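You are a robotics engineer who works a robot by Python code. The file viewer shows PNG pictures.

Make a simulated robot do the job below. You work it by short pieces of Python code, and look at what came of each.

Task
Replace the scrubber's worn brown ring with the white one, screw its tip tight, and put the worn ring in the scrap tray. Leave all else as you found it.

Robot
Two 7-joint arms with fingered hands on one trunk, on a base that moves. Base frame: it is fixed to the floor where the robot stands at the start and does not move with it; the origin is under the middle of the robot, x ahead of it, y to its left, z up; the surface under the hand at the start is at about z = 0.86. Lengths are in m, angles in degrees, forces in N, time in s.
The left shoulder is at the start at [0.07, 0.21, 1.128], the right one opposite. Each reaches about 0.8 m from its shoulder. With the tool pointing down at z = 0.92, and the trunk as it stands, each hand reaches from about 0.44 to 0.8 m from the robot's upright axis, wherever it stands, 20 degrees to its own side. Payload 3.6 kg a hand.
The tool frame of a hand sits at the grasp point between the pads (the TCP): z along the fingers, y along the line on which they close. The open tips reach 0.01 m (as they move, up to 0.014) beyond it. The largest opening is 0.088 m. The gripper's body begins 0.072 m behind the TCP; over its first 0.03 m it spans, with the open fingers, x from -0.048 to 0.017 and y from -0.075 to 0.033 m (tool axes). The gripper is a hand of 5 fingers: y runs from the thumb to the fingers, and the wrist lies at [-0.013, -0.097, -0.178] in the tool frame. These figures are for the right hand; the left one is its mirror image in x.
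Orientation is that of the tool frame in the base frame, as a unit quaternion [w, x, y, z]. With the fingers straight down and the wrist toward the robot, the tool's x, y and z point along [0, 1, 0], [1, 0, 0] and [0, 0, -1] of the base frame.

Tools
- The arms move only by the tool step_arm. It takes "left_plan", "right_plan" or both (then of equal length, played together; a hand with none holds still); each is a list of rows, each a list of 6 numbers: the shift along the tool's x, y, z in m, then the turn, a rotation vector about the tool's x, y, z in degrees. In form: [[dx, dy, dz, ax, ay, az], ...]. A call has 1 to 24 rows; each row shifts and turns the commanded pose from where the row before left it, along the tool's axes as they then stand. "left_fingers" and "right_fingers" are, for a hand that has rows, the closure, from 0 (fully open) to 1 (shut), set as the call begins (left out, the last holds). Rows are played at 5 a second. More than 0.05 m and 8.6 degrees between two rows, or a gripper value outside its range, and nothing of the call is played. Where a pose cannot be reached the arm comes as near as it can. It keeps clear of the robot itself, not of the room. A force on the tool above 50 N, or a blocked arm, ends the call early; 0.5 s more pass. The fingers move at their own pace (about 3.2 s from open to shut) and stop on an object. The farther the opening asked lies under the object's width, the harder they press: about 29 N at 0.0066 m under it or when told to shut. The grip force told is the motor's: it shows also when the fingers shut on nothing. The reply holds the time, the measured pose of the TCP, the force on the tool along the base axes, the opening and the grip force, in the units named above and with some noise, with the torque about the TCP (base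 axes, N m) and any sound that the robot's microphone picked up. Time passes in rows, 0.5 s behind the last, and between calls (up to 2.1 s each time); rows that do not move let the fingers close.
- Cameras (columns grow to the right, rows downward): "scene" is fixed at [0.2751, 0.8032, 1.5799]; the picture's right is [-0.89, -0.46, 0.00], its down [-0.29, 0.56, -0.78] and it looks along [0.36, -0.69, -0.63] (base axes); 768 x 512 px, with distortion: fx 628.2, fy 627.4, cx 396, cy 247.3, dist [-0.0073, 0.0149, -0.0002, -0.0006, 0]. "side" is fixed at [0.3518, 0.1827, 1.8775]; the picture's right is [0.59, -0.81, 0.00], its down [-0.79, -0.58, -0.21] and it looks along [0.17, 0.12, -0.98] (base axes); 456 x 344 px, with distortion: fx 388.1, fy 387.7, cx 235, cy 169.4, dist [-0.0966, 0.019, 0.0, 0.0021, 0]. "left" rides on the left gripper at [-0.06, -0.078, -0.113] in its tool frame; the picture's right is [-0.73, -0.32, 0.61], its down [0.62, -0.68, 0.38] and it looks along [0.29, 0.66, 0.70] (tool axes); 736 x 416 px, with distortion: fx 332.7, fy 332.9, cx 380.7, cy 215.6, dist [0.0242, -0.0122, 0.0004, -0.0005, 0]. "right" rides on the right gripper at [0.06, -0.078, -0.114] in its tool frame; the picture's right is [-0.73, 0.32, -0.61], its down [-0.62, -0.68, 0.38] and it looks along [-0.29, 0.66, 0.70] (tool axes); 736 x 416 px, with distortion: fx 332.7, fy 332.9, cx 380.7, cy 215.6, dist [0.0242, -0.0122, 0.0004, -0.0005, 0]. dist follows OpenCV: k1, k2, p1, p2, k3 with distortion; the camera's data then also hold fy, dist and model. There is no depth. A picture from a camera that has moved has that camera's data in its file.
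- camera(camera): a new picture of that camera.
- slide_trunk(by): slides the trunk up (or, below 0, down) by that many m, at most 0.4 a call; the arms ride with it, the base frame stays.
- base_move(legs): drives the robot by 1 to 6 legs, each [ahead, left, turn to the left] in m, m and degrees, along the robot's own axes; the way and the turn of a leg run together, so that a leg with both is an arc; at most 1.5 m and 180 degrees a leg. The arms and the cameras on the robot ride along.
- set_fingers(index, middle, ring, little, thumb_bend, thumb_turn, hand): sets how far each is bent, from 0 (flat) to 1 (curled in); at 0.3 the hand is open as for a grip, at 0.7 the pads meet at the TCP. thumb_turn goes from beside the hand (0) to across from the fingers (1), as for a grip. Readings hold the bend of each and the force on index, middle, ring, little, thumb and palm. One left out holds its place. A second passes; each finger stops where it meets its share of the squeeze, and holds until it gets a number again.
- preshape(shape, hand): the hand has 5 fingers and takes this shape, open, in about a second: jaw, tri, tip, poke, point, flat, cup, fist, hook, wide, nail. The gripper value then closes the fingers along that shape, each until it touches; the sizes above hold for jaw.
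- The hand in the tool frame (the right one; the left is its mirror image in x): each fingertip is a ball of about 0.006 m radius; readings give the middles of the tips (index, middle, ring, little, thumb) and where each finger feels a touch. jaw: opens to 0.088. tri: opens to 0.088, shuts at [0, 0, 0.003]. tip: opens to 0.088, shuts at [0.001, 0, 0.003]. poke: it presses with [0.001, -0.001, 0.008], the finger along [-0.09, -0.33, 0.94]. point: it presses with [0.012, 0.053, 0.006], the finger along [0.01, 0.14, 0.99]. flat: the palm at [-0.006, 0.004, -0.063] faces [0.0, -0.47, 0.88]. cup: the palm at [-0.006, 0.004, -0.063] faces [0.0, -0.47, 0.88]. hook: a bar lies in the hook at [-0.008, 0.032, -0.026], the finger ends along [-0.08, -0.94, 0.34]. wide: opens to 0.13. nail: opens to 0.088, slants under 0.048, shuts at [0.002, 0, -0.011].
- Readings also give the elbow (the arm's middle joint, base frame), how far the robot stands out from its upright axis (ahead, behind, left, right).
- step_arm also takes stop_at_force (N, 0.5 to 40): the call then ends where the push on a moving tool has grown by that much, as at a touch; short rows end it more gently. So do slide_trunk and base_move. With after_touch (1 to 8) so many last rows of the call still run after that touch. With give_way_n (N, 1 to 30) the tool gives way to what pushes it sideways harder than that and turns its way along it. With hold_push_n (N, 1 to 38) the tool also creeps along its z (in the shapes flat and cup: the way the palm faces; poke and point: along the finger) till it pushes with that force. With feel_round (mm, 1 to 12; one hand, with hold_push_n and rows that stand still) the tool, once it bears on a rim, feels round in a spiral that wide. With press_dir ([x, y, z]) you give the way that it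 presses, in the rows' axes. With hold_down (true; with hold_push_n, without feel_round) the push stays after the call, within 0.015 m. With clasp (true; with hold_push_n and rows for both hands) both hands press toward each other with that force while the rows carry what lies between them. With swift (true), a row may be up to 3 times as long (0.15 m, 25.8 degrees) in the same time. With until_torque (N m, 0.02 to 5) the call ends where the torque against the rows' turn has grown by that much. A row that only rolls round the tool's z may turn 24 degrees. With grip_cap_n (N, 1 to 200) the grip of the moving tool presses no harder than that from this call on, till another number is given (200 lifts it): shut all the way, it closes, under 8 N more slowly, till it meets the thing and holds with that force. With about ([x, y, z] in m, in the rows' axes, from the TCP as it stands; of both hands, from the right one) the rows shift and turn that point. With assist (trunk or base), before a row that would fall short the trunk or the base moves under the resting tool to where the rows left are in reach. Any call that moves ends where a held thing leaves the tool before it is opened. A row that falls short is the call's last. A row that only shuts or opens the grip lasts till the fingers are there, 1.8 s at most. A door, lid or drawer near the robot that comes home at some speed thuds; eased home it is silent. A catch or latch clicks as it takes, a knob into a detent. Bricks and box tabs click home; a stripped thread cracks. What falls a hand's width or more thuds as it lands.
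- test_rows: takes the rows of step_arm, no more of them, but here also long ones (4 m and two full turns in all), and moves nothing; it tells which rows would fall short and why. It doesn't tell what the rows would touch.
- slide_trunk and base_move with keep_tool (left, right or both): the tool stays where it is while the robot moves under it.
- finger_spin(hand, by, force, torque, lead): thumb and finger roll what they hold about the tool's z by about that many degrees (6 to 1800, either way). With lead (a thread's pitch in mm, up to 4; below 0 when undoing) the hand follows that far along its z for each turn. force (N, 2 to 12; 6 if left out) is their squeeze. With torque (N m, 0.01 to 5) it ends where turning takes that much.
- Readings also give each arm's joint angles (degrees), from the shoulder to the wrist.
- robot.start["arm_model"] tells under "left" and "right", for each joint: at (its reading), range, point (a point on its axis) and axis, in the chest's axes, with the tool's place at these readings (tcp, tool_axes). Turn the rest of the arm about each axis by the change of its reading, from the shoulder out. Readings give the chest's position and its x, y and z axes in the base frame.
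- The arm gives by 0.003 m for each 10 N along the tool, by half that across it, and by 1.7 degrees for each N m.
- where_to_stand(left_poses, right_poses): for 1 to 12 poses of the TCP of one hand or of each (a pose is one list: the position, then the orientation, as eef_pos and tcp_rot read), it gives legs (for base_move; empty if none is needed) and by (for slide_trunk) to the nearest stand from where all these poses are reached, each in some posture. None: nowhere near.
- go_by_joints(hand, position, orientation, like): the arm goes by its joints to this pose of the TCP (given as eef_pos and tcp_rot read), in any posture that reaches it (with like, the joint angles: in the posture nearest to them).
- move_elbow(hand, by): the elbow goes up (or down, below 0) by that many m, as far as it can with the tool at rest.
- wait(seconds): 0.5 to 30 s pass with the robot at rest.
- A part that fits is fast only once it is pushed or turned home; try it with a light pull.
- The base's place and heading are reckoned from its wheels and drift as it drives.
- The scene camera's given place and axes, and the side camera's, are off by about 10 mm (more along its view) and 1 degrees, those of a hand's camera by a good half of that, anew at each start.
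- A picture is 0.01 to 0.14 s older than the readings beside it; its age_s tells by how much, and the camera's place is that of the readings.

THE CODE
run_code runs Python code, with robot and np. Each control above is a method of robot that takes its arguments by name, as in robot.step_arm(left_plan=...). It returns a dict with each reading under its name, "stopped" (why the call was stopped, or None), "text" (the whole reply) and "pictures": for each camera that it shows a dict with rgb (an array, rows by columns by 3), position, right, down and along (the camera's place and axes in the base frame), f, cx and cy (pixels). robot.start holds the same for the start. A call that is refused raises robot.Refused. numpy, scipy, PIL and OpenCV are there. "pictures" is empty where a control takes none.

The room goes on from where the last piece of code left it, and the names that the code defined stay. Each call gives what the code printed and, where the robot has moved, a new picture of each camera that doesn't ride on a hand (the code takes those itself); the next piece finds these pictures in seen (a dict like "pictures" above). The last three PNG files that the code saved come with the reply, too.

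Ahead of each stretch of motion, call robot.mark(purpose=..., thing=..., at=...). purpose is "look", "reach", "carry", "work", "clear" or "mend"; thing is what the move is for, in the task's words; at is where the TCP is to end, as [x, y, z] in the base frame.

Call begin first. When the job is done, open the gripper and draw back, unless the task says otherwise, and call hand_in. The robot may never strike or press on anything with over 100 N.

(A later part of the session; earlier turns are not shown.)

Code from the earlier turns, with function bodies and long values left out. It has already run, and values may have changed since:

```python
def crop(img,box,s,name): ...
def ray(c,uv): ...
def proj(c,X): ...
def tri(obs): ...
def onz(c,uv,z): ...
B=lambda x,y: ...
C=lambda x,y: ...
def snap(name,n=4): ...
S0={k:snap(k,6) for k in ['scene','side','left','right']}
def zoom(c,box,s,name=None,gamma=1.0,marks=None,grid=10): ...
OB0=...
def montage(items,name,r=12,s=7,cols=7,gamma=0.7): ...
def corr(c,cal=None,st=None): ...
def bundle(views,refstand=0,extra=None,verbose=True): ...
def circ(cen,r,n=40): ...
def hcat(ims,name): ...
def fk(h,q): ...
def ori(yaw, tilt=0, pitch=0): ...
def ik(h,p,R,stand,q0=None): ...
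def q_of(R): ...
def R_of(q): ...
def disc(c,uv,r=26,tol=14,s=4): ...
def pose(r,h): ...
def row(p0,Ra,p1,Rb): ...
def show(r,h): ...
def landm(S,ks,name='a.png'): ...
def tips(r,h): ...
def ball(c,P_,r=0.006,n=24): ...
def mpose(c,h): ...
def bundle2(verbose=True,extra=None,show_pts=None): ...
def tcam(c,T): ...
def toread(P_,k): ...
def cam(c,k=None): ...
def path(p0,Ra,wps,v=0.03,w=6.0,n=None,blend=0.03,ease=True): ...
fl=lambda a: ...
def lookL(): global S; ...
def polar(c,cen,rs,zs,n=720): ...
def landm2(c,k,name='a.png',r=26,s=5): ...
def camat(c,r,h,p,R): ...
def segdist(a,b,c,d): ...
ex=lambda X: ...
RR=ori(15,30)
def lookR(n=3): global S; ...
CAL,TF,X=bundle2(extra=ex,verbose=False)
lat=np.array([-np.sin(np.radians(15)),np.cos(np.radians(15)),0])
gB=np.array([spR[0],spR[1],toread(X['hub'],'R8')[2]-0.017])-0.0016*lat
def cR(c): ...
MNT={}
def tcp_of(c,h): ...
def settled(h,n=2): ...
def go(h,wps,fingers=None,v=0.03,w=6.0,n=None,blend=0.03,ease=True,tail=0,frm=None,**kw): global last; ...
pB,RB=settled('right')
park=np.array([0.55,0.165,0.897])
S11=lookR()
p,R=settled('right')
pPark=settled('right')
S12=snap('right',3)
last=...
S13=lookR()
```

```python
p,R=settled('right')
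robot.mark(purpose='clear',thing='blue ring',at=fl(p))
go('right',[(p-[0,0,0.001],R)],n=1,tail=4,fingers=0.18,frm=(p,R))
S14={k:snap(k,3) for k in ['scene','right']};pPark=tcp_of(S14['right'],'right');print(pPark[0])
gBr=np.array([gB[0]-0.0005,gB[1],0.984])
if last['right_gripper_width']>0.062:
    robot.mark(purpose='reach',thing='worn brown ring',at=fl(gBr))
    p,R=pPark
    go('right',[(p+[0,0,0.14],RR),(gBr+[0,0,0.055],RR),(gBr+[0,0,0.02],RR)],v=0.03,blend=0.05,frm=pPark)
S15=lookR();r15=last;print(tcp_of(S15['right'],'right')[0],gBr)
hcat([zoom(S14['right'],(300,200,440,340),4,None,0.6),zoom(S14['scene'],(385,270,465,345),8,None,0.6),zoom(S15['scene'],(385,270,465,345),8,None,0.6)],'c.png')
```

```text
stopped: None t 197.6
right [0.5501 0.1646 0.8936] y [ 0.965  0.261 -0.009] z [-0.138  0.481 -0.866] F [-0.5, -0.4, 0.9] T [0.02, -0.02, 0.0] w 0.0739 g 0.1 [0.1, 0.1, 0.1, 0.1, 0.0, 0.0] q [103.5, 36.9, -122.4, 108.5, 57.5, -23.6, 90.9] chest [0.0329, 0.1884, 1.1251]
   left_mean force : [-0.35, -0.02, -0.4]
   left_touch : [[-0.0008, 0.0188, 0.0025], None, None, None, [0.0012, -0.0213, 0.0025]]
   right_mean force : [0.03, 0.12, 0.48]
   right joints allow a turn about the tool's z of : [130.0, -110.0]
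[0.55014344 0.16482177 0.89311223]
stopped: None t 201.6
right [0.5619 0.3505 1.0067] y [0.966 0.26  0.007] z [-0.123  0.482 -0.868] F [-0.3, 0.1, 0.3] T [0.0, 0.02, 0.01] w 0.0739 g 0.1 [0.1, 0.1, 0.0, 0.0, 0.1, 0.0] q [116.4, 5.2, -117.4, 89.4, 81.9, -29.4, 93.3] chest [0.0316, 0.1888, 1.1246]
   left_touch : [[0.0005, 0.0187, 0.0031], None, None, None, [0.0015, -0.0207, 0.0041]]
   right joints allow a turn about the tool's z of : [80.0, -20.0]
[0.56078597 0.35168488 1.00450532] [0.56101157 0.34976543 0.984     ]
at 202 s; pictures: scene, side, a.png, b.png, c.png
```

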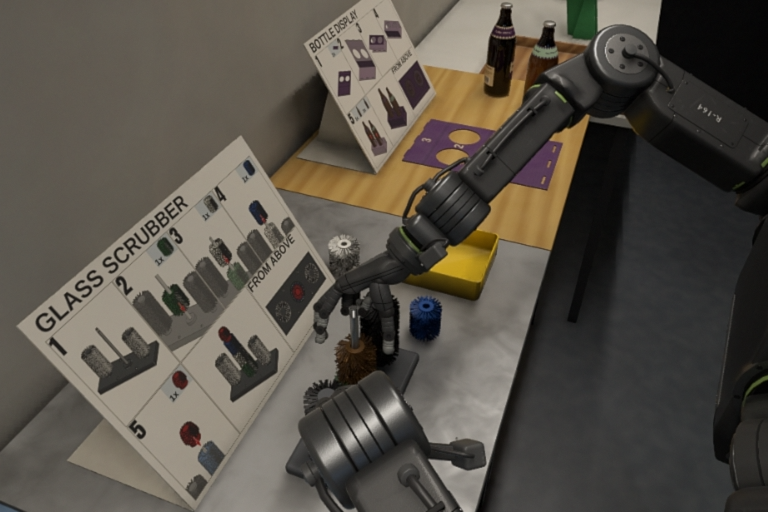

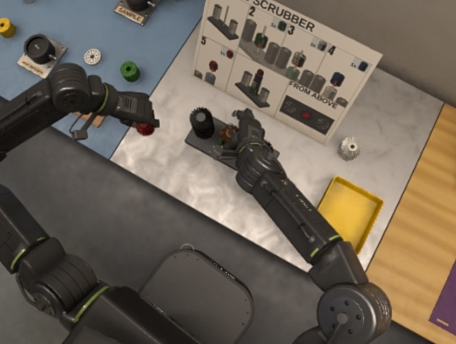

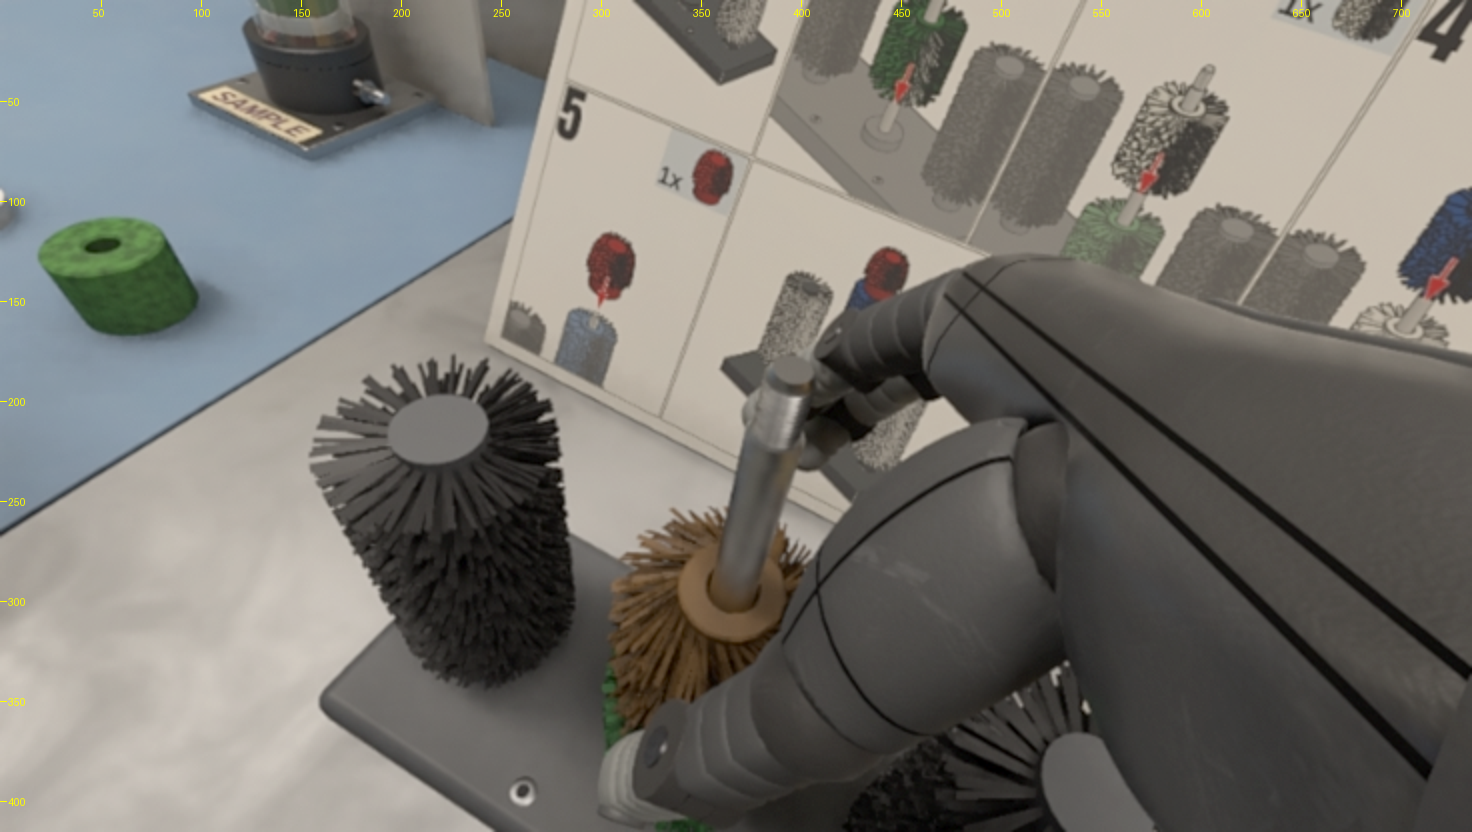

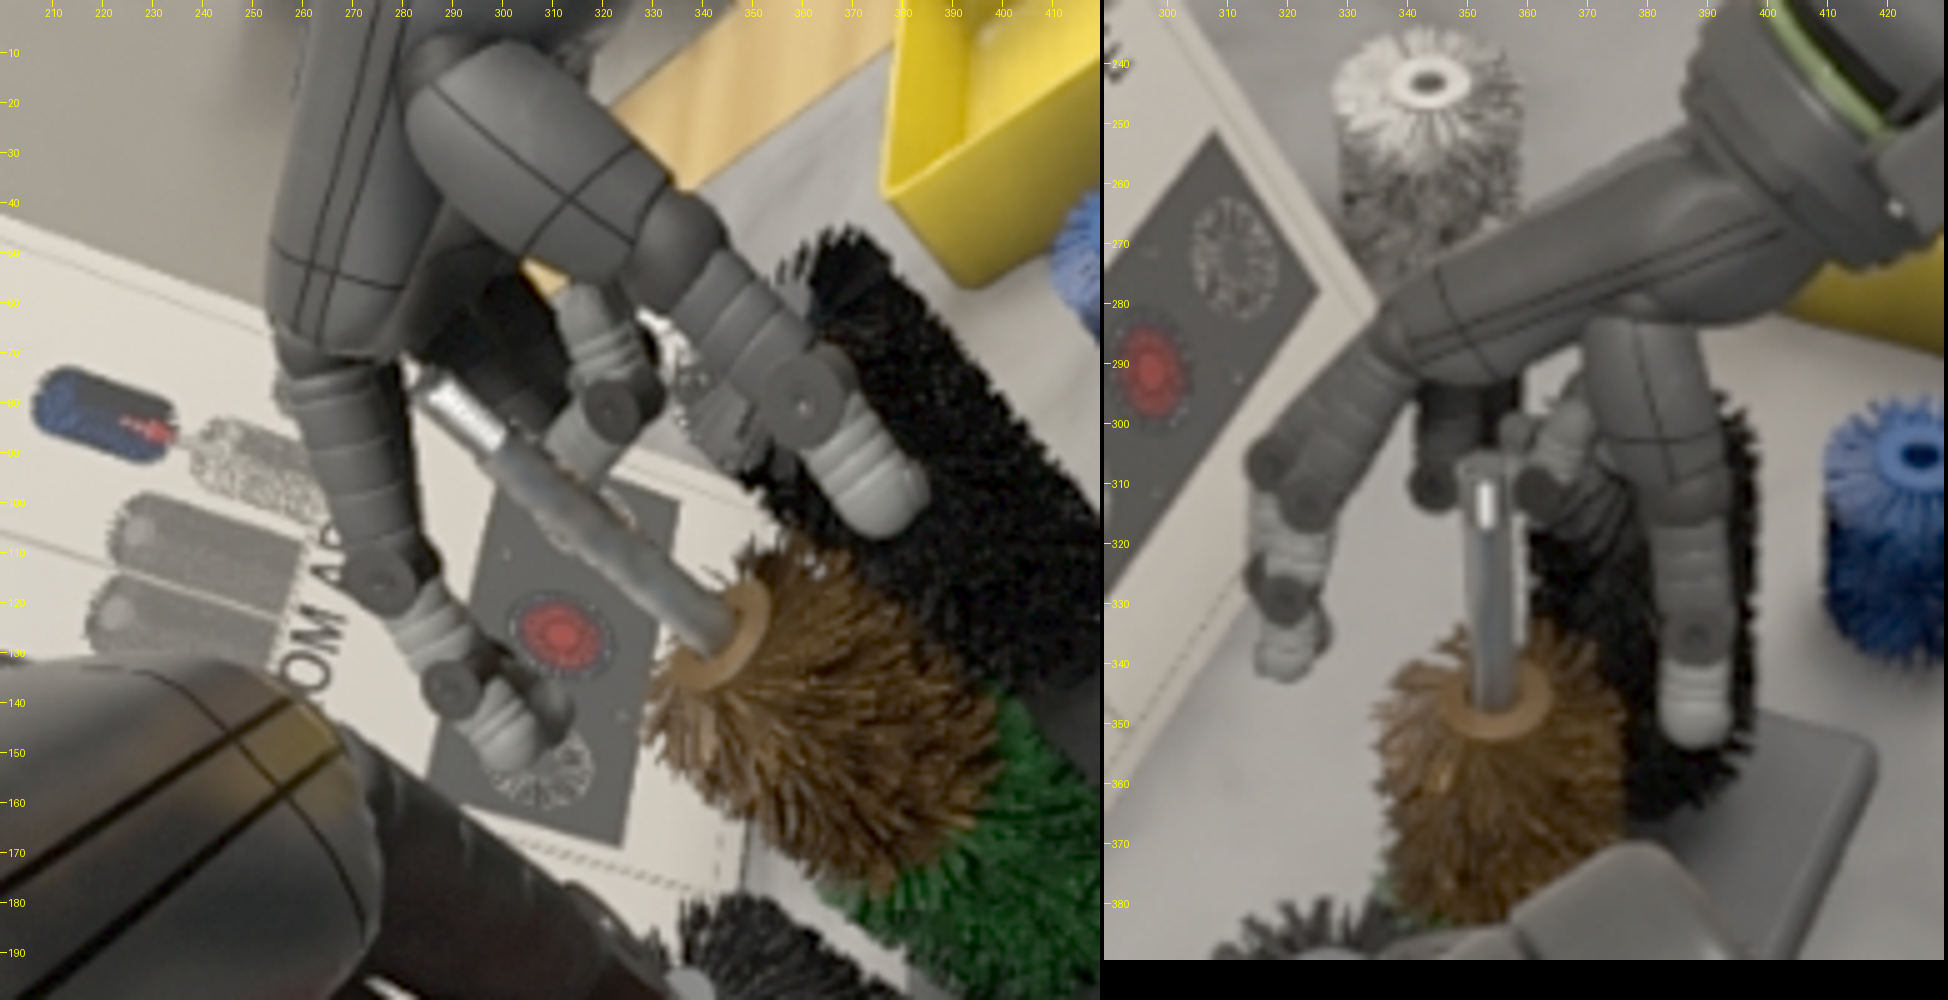

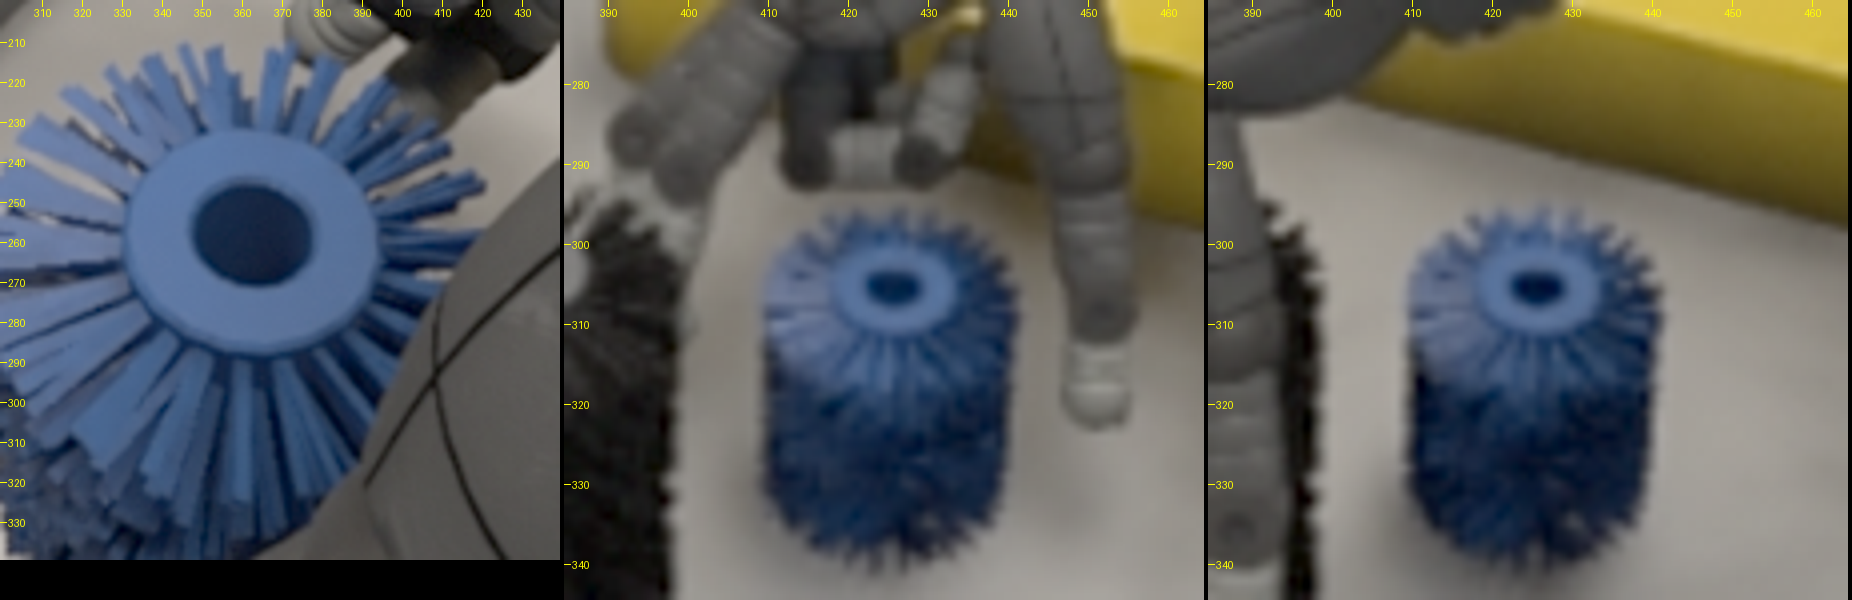

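```python
gBr=np.array([0.5615,0.3495,0.9825])
go('right',[(gBr,RR)],n=5,ease=False,stop_at_force=3.0)
if not last['stopped']:
    last=robot.step_arm(right_plan=[[0]*6],right_fingers=1.0);show(last,'right')
S16=lookR();r16=last;print(tcp_of(S16['right'],'right')[0])
tr=[tri([(cam(S0['scene']),pts_[0]),(cam(S0['side']),pts_[1])])[0] for pts_ in [(B(482,238),C(765,810)),(B(580,66),C(985,927)),(B(912,140),C(862,1180)),(B(835,330),C(632,1060))]]
print(tr,np.mean(tr,0))
```

```text
stopped: None t 203.2
right [0.5607 0.3499 0.9837] y [0.966 0.257 0.005] z [-0.124  0.485 -0.866] F [1.1, 0.7, 0.1] T [0.03, -0.02, -0.01] w 0.0739 g 0.0 [0.1, 0.0, 0.1, 0.1, 0.0, 0.0] q [111.7, 6.6, -115.6, 90.3, 74.9, -30.7, 96.2] chest [0.0316, 0.1887, 1.1245]
   left_touch : [[0.0014, 0.0192, 0.0024], None, None, None, [0.0025, -0.0209, 0.0023]]
   right joints allow a turn about the tool's z of : [80.0, -20.0]
stopped: None t 205.6
right [0.5604 0.3502 0.9837] y [0.966 0.257 0.005] z [-0.124  0.485 -0.866] F [-0.5, 0.0, 0.4] T [0.01, 0.02, 0.0] w 0.0461 g 11.8 [6.1, 5.4, 0.0, 0.0, 11.3, 0.0] q [111.7, 6.6, -115.6, 90.4, 74.8, -30.7, 96.3] chest [0.0317, 0.1888, 1.1245]
   left_mean force : [0.09, -0.23, -0.28]
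   left_touch : [[-0.0016, 0.0194, 0.0037], None, None, None, [0.0005, -0.02, 0.0034]]
   right_mean force : [0.39, -0.08, 0.0]
   right_touch : [[0.0066, 0.0262, 0.0026], [-0.0054, 0.0254, 0.0043], None, None, [-0.0003, -0.026, 0.0034]]
   right joints allow a turn about the tool's z of : [80.0, -20.0]
[0.55998383 0.34921388 0.9815666 ]
[array([0.6492, 0.0874, 0.9071]), array([ 0.6684, -0.0466,  0.9036]), array([ 0.5143, -0.0655,  0.9045]), array([0.4957, 0.07  , 0.9061])] [0.5819   0.011325 0.905325]
at 206 s; pictures: scene, side, a.png, b.png
```

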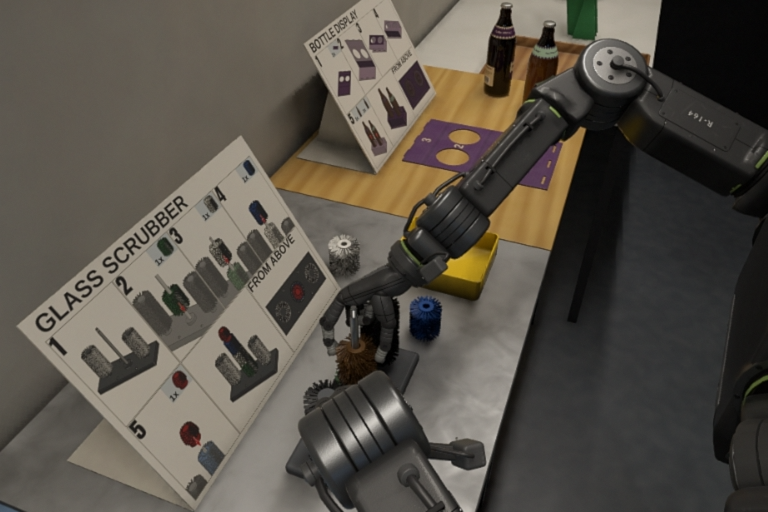

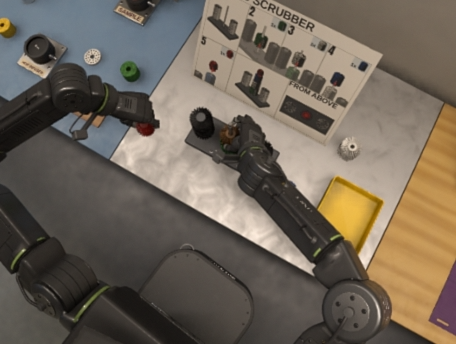

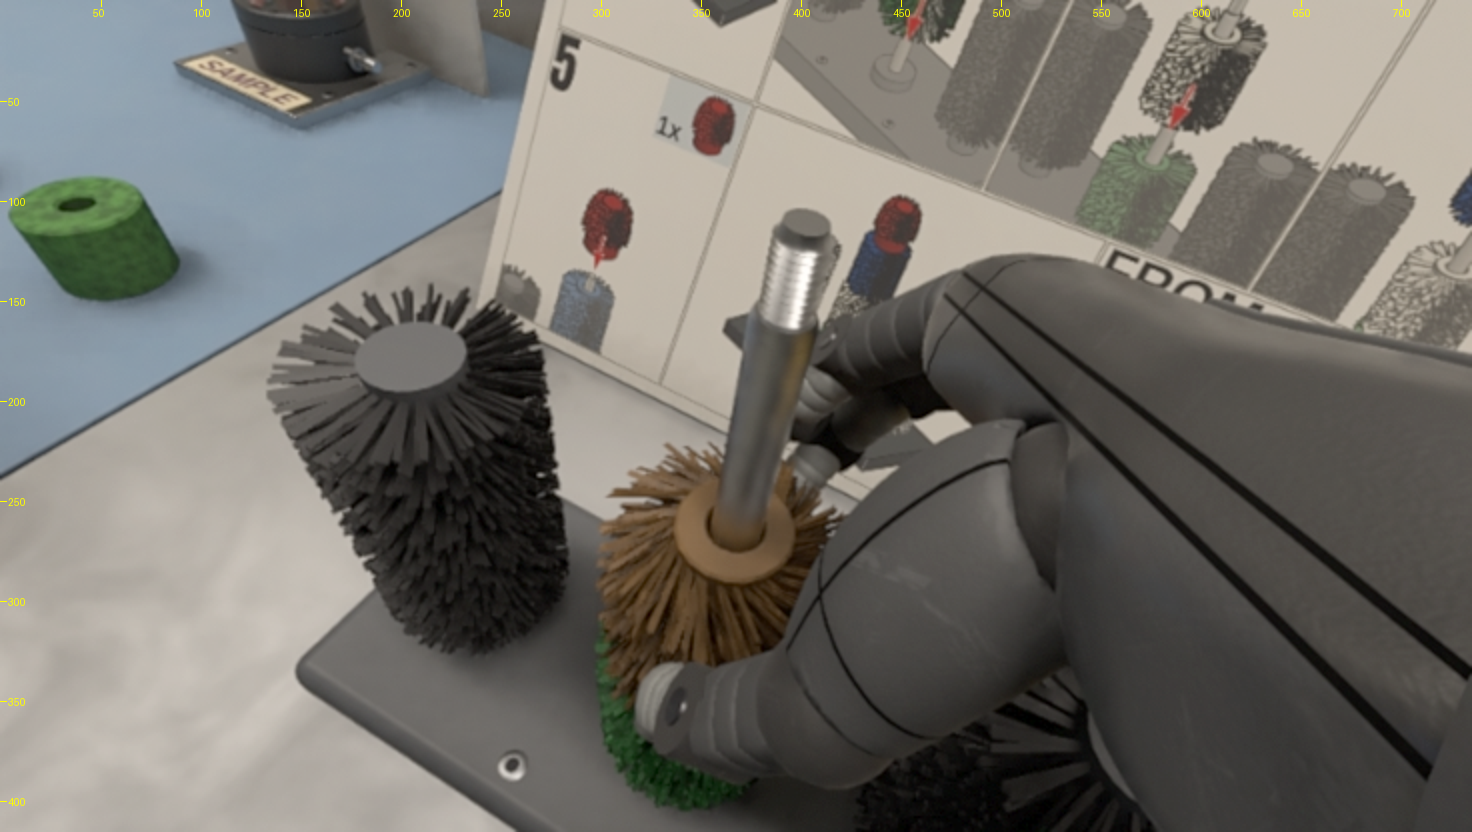

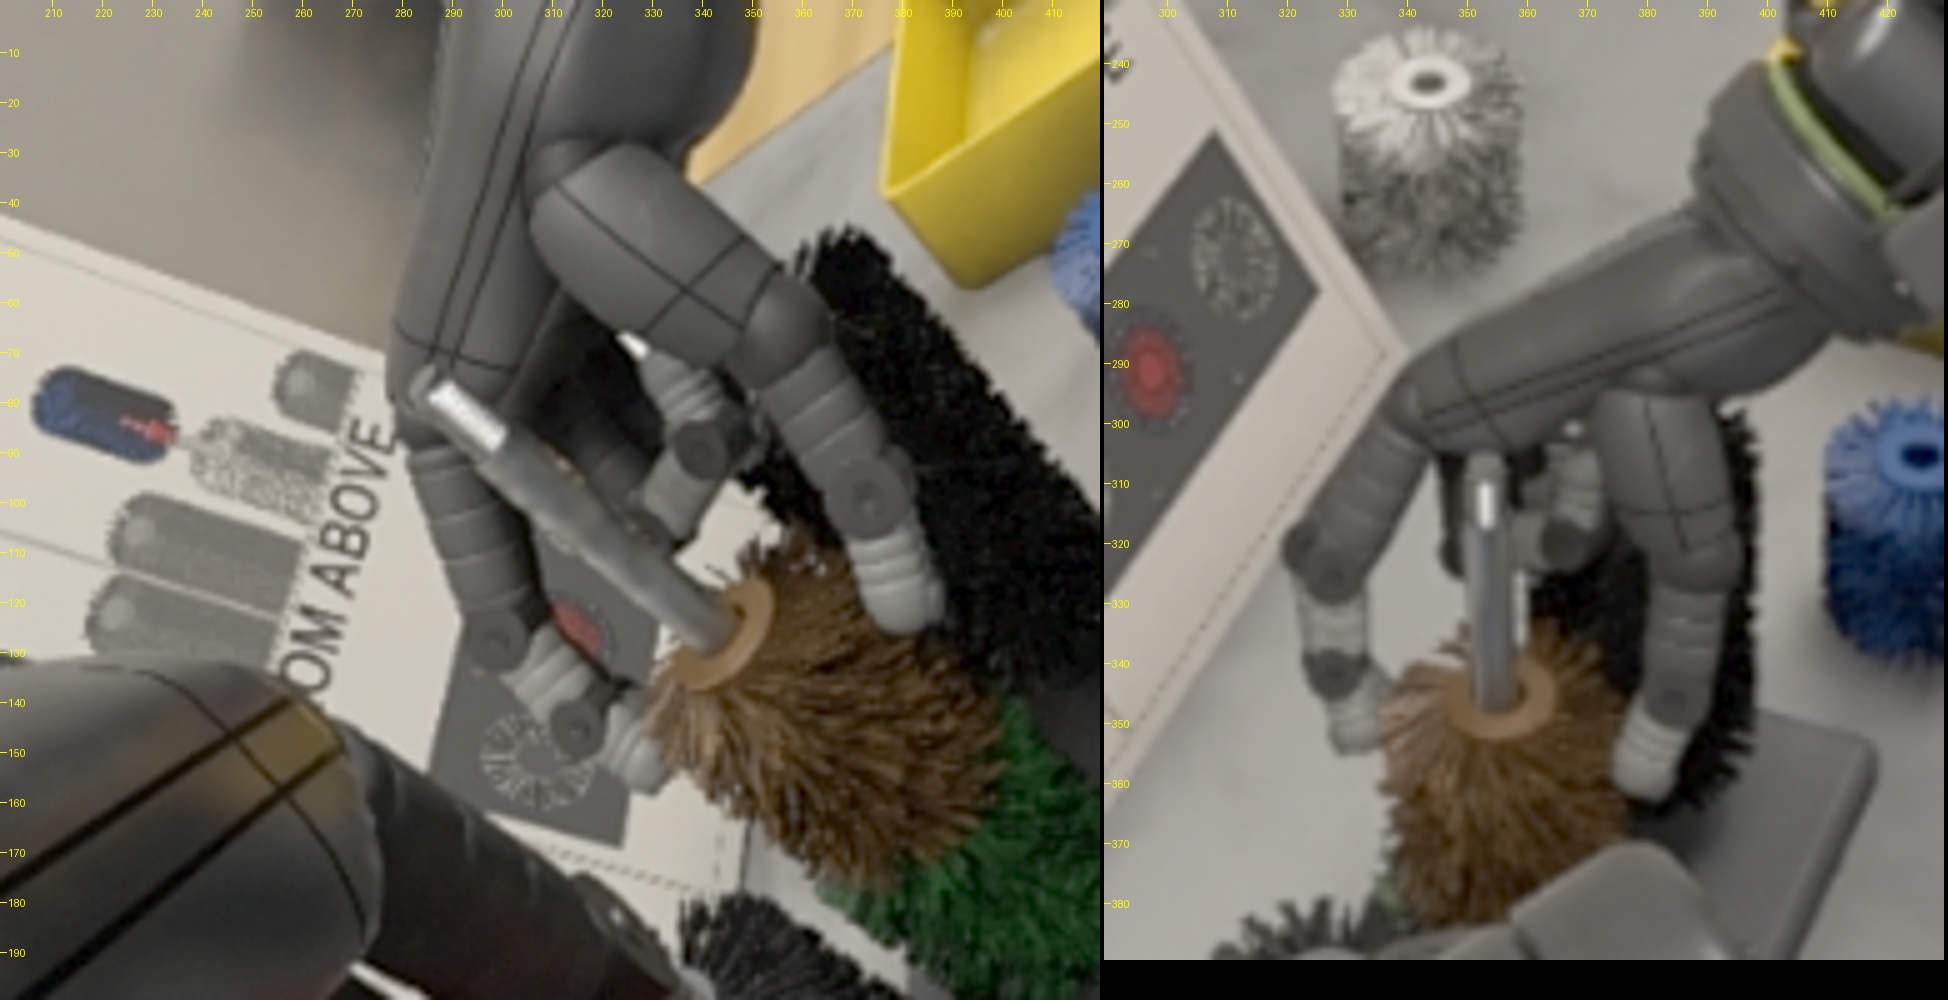

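```python
for i in range(4): print(settled('right',1)[0].round(4))
p,R=settled('right');pBr=p.copy();RBr=R.copy()
trayP=np.array([0.585,0.02,0.905])
robot.mark(purpose='carry',thing='worn brown ring',at=fl(trayP))
def rows_pts(p,R,pts,Rs=None):
    out=[]
    for i,q in enumerate(pts):
        Rb=R if Rs is None else Rs[i]
        out.append(row(p,R,q,Rb));p=np.array(q);R=Rb
    return out
up=np.cumsum([0.005,0.009,0.012,0.013,0.014,0.014,0.014,0.014,0.014,0.014,0.014])
rows=rows_pts(p,R,[p+[0,0,u] for u in up])
p1=p+[0,0,up[-1]]
rows+=path(p1,R,[(p1+[0,0,0.016],R),([0.572,0.20,1.10],R),(trayP+[0,0,0.10],R),(trayP+[0,0,0.025],R)],n=13,blend=0.05)
print(max(np.linalg.norm(r_[:3]) for r_ in rows),len(rows))
last=robot.step_arm(right_plan=rows);show(last,'right')
S17=lookR();r17=last;print(tcp_of(S17['right'],'right')[0])
```

```text
[0.56   0.3492 0.9816]
[0.56   0.3492 0.9816]
[0.56   0.3492 0.9816]
[0.56   0.3492 0.9816]
0.04218097775124939 24
stopped: None t 211.6
right [0.5843 0.0206 0.9326] y [ 0.966  0.257 -0.006] z [-0.135  0.484 -0.865] F [-0.2, 0.0, -0.2] T [0.01, -0.02, 0.01] w 0.0458 g 12.2 [6.3, 5.4, 0.0, 0.0, 11.5, 0.0] q [99.5, 58.1, -110.3, 101.0, 102.1, -31.3, 31.1] chest [0.0307, 0.1876, 1.1245]
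   left_touch : [[-0.0011, 0.0202, 0.0041], None, None, None, [-0.0007, -0.0202, 0.0025]]
   right_touch : [[0.0064, 0.026, 0.0032], [-0.006, 0.0259, 0.0037], None, None, [0.001, -0.0257, 0.0031]]
   right joints allow a turn about the tool's z of : [120.0, -80.0]
[0.58340541 0.01950636 0.93244781]
at 212 s; pictures: scene, side, a.png, b.png
```

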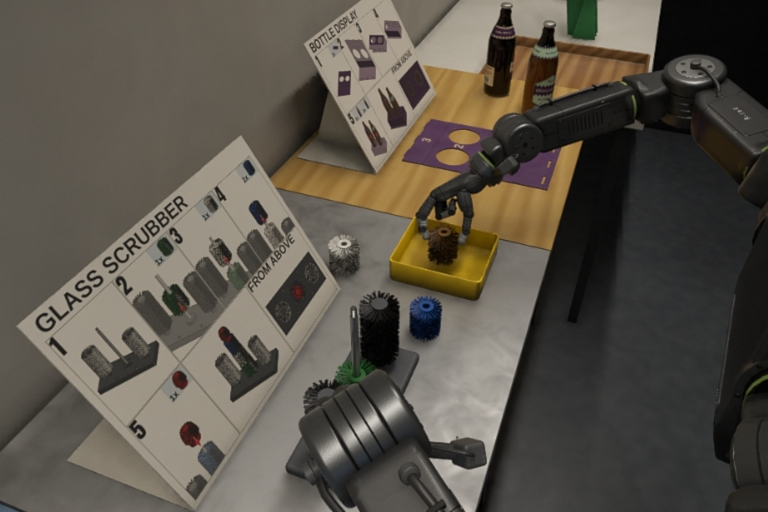

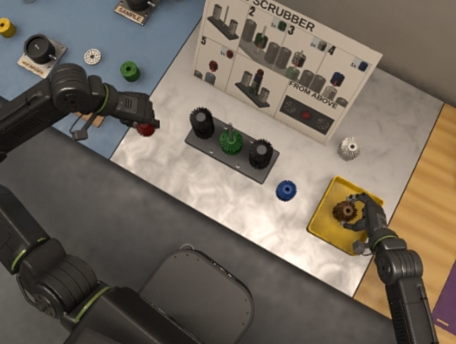

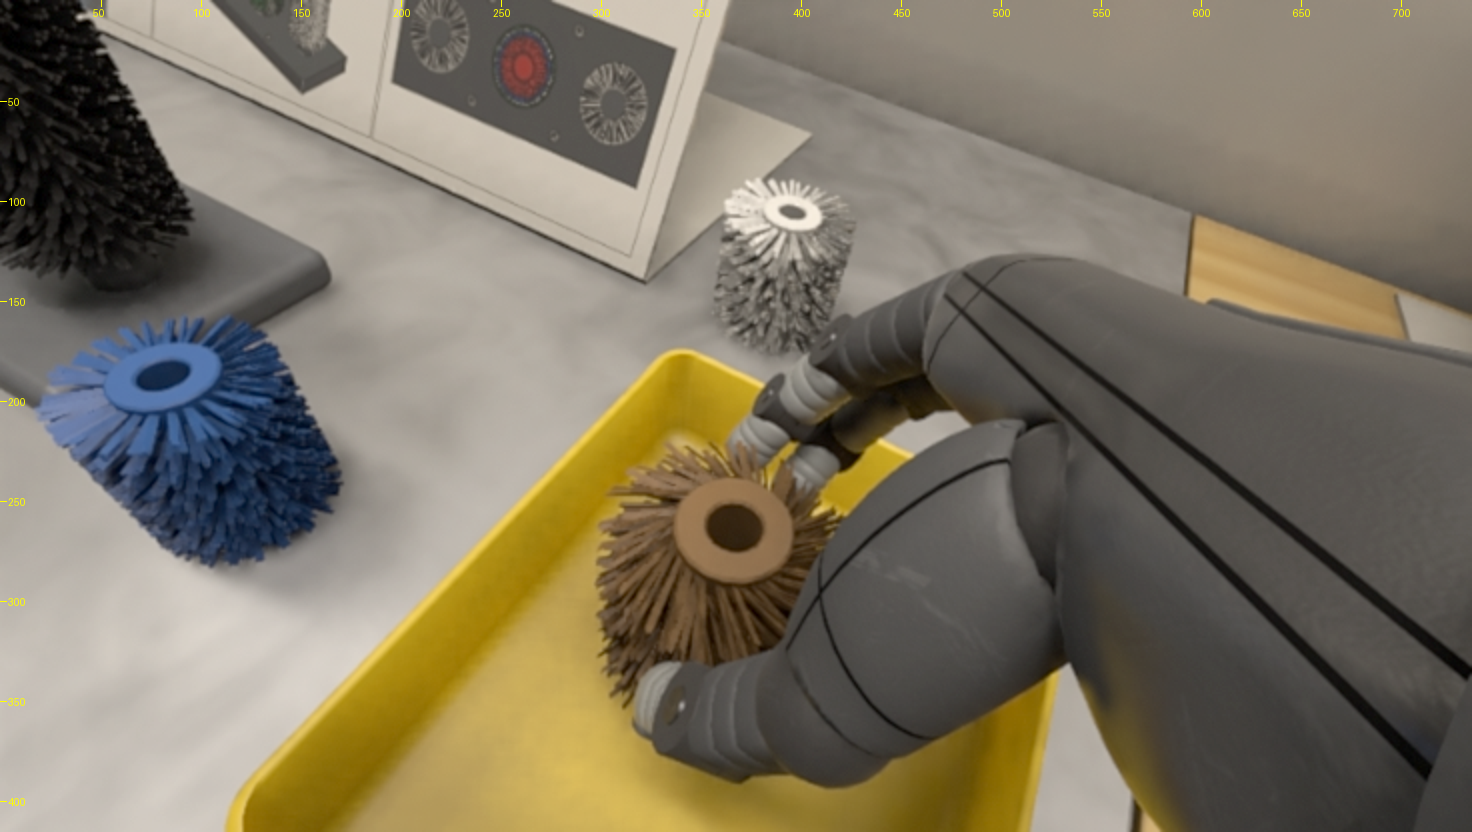

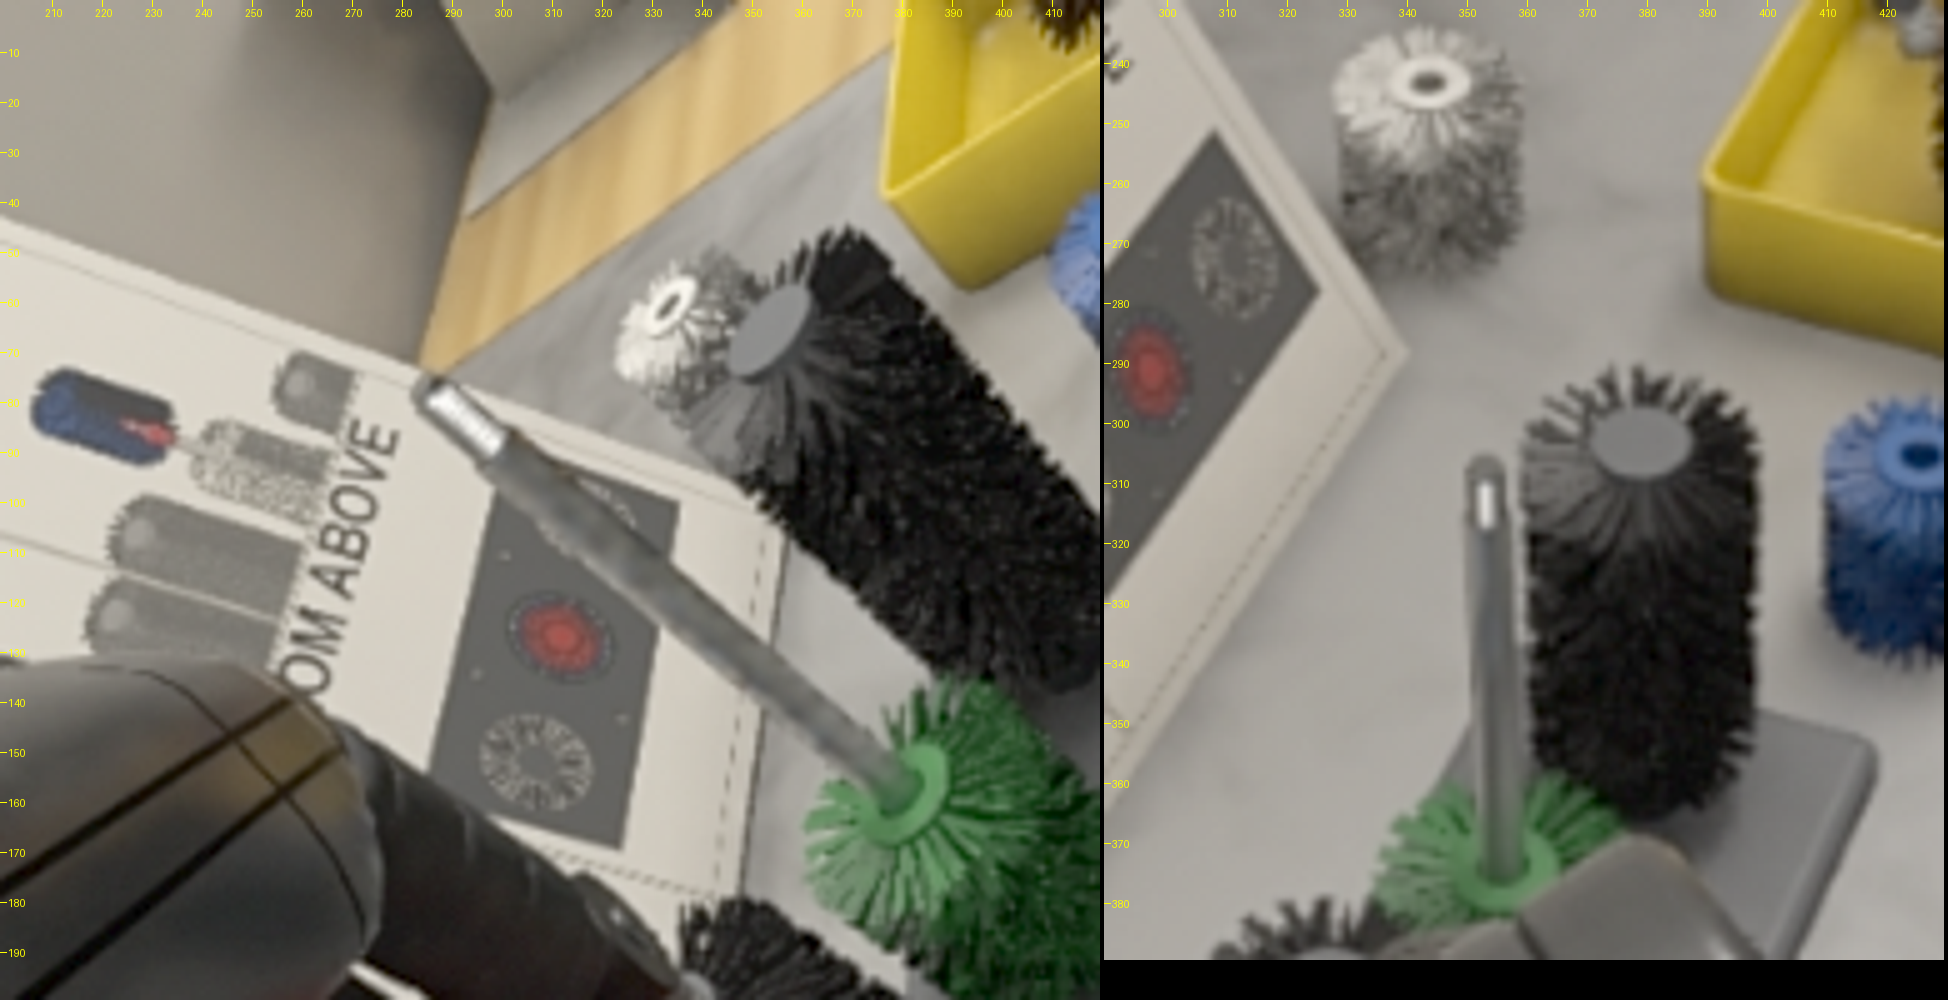

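```python
w17=tri([(cam(S17['right'],'R8'),(396,105.7)),(cam(S0['scene']),OB0['scene']['white'])]);print(w17,X['white'])
p,R=settled('right')
go('right',[(p-[0,0,0.036],R)],n=9,ease=False,stop_at_force=2.0,frm=(p,R))
gW=np.array([X['white'][0],X['white'][1],X['white'][2]-0.017])+[0.0005,0.0005,0]-0.0016*lat
if last['stopped']:
    robot.mark(purpose='clear',thing='worn brown ring',at=fl(pose(last,'right')[0]))
    last=robot.step_arm(right_plan=[[0]*6],right_fingers=0.18);show(last,'right')
    p,R=settled('right')
    robot.mark(purpose='reach',thing='white ring',at=fl(gW))
    go('right',[([p[0],p[1],0.975],RR),([gW[0],gW[1],0.975],RR),(gW+[0,0,0.04],RR)],v=0.025,blend=0.035,frm=(p,R))
S18=lookR();r18=last;print(tcp_of(S18['right'],'right')[0],gW)
zoom(S18['scene'],(290,160,510,310),6,'b.png',0.6)
```

```text
(array([0.735 , 0.0966, 0.915 ]), [0.0003, 0.0003]) [0.73512864 0.09700959 0.91521044]
stopped: stopped in row 9 (right hand): the force on the tool changed by as much as was asked; the commanded pose now lies on the row's line, as far along as the tool got t 213.8
right [0.5853 0.0208 0.9072] y [ 0.967  0.257 -0.004] z [-0.132  0.484 -0.865] F [0.7, -0.2, 1.0] T [0.05, -0.02, 0.02] w 0.0456 g 11.9 [6.2, 5.8, 0.1, 0.0, 11.8, 0.0] q [97.3, 57.0, -112.5, 99.8, 101.7, -27.5, 29.9] chest [0.0314, 0.1877, 1.1257]
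   left_touch : [[-0.0008, 0.02, 0.0045], None, None, None, [-0.0003, -0.0196, 0.0025]]
   right_touch : [[0.0073, 0.025, 0.0034], [-0.0051, 0.0263, 0.0035], None, None, [0.0008, -0.0271, 0.0029]]
   right joints allow a turn about the tool's z of : [120.0, 0.0]
   stopped in row 9 (right hand) : the force on the tool changed by as much as was asked; the commanded pose now lies on the row's line, as far along as the tool got
stopped: None t 215.6
right [0.5852 0.0208 0.9072] y [ 0.966  0.257 -0.006] z [-0.135  0.484 -0.865] F [0.1, 0.1, 0.2] T [-0.03, 0.01, -0.02] w 0.0715 g 0.1 [0.0, 0.0, 0.0, 0.0, 0.0, 0.0] q [97.2, 57.0, -112.5, 99.8, 101.7, -27.5, 29.9] chest [0.0314, 0.1877, 1.1258]
   left_mean force : [0.13, 0.21, -0.4]
   left_touch : [[0.0001, 0.0197, 0.0038], None, None, None, [0.0004, -0.0194, 0.0028]]
   right_mean force : [-0.15, -0.07, 0.05]
   right joints allow a turn about the tool's z of : [120.0, 0.0]
stopped: None t 219.6
right [0.7358 0.0936 0.9415] y [0.966 0.257 0.004] z [-0.126  0.486 -0.865] F [-0.4, 0.3, 0.0] T [-0.02, -0.01, 0.02] w 0.0715 g 0.0 [0.1, 0.1, 0.1, 0.0, 0.0, 0.0] q [91.0, 24.6, -99.9, 50.3, 122.1, -42.0, 7.9] chest [0.0318, 0.1885, 1.1198]
   left_touch : [[-0.0012, 0.0199, 0.0044], None, None, None, [-0.0004, -0.0201, 0.0037]]
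   right joints allow a turn about the tool's z of : [70.0, -30.0]
[0.73557873 0.09493669 0.94077135] [0.73604275 0.09596411 0.89821044]
at 220 s; pictures: scene, side, a.png, b.png
```

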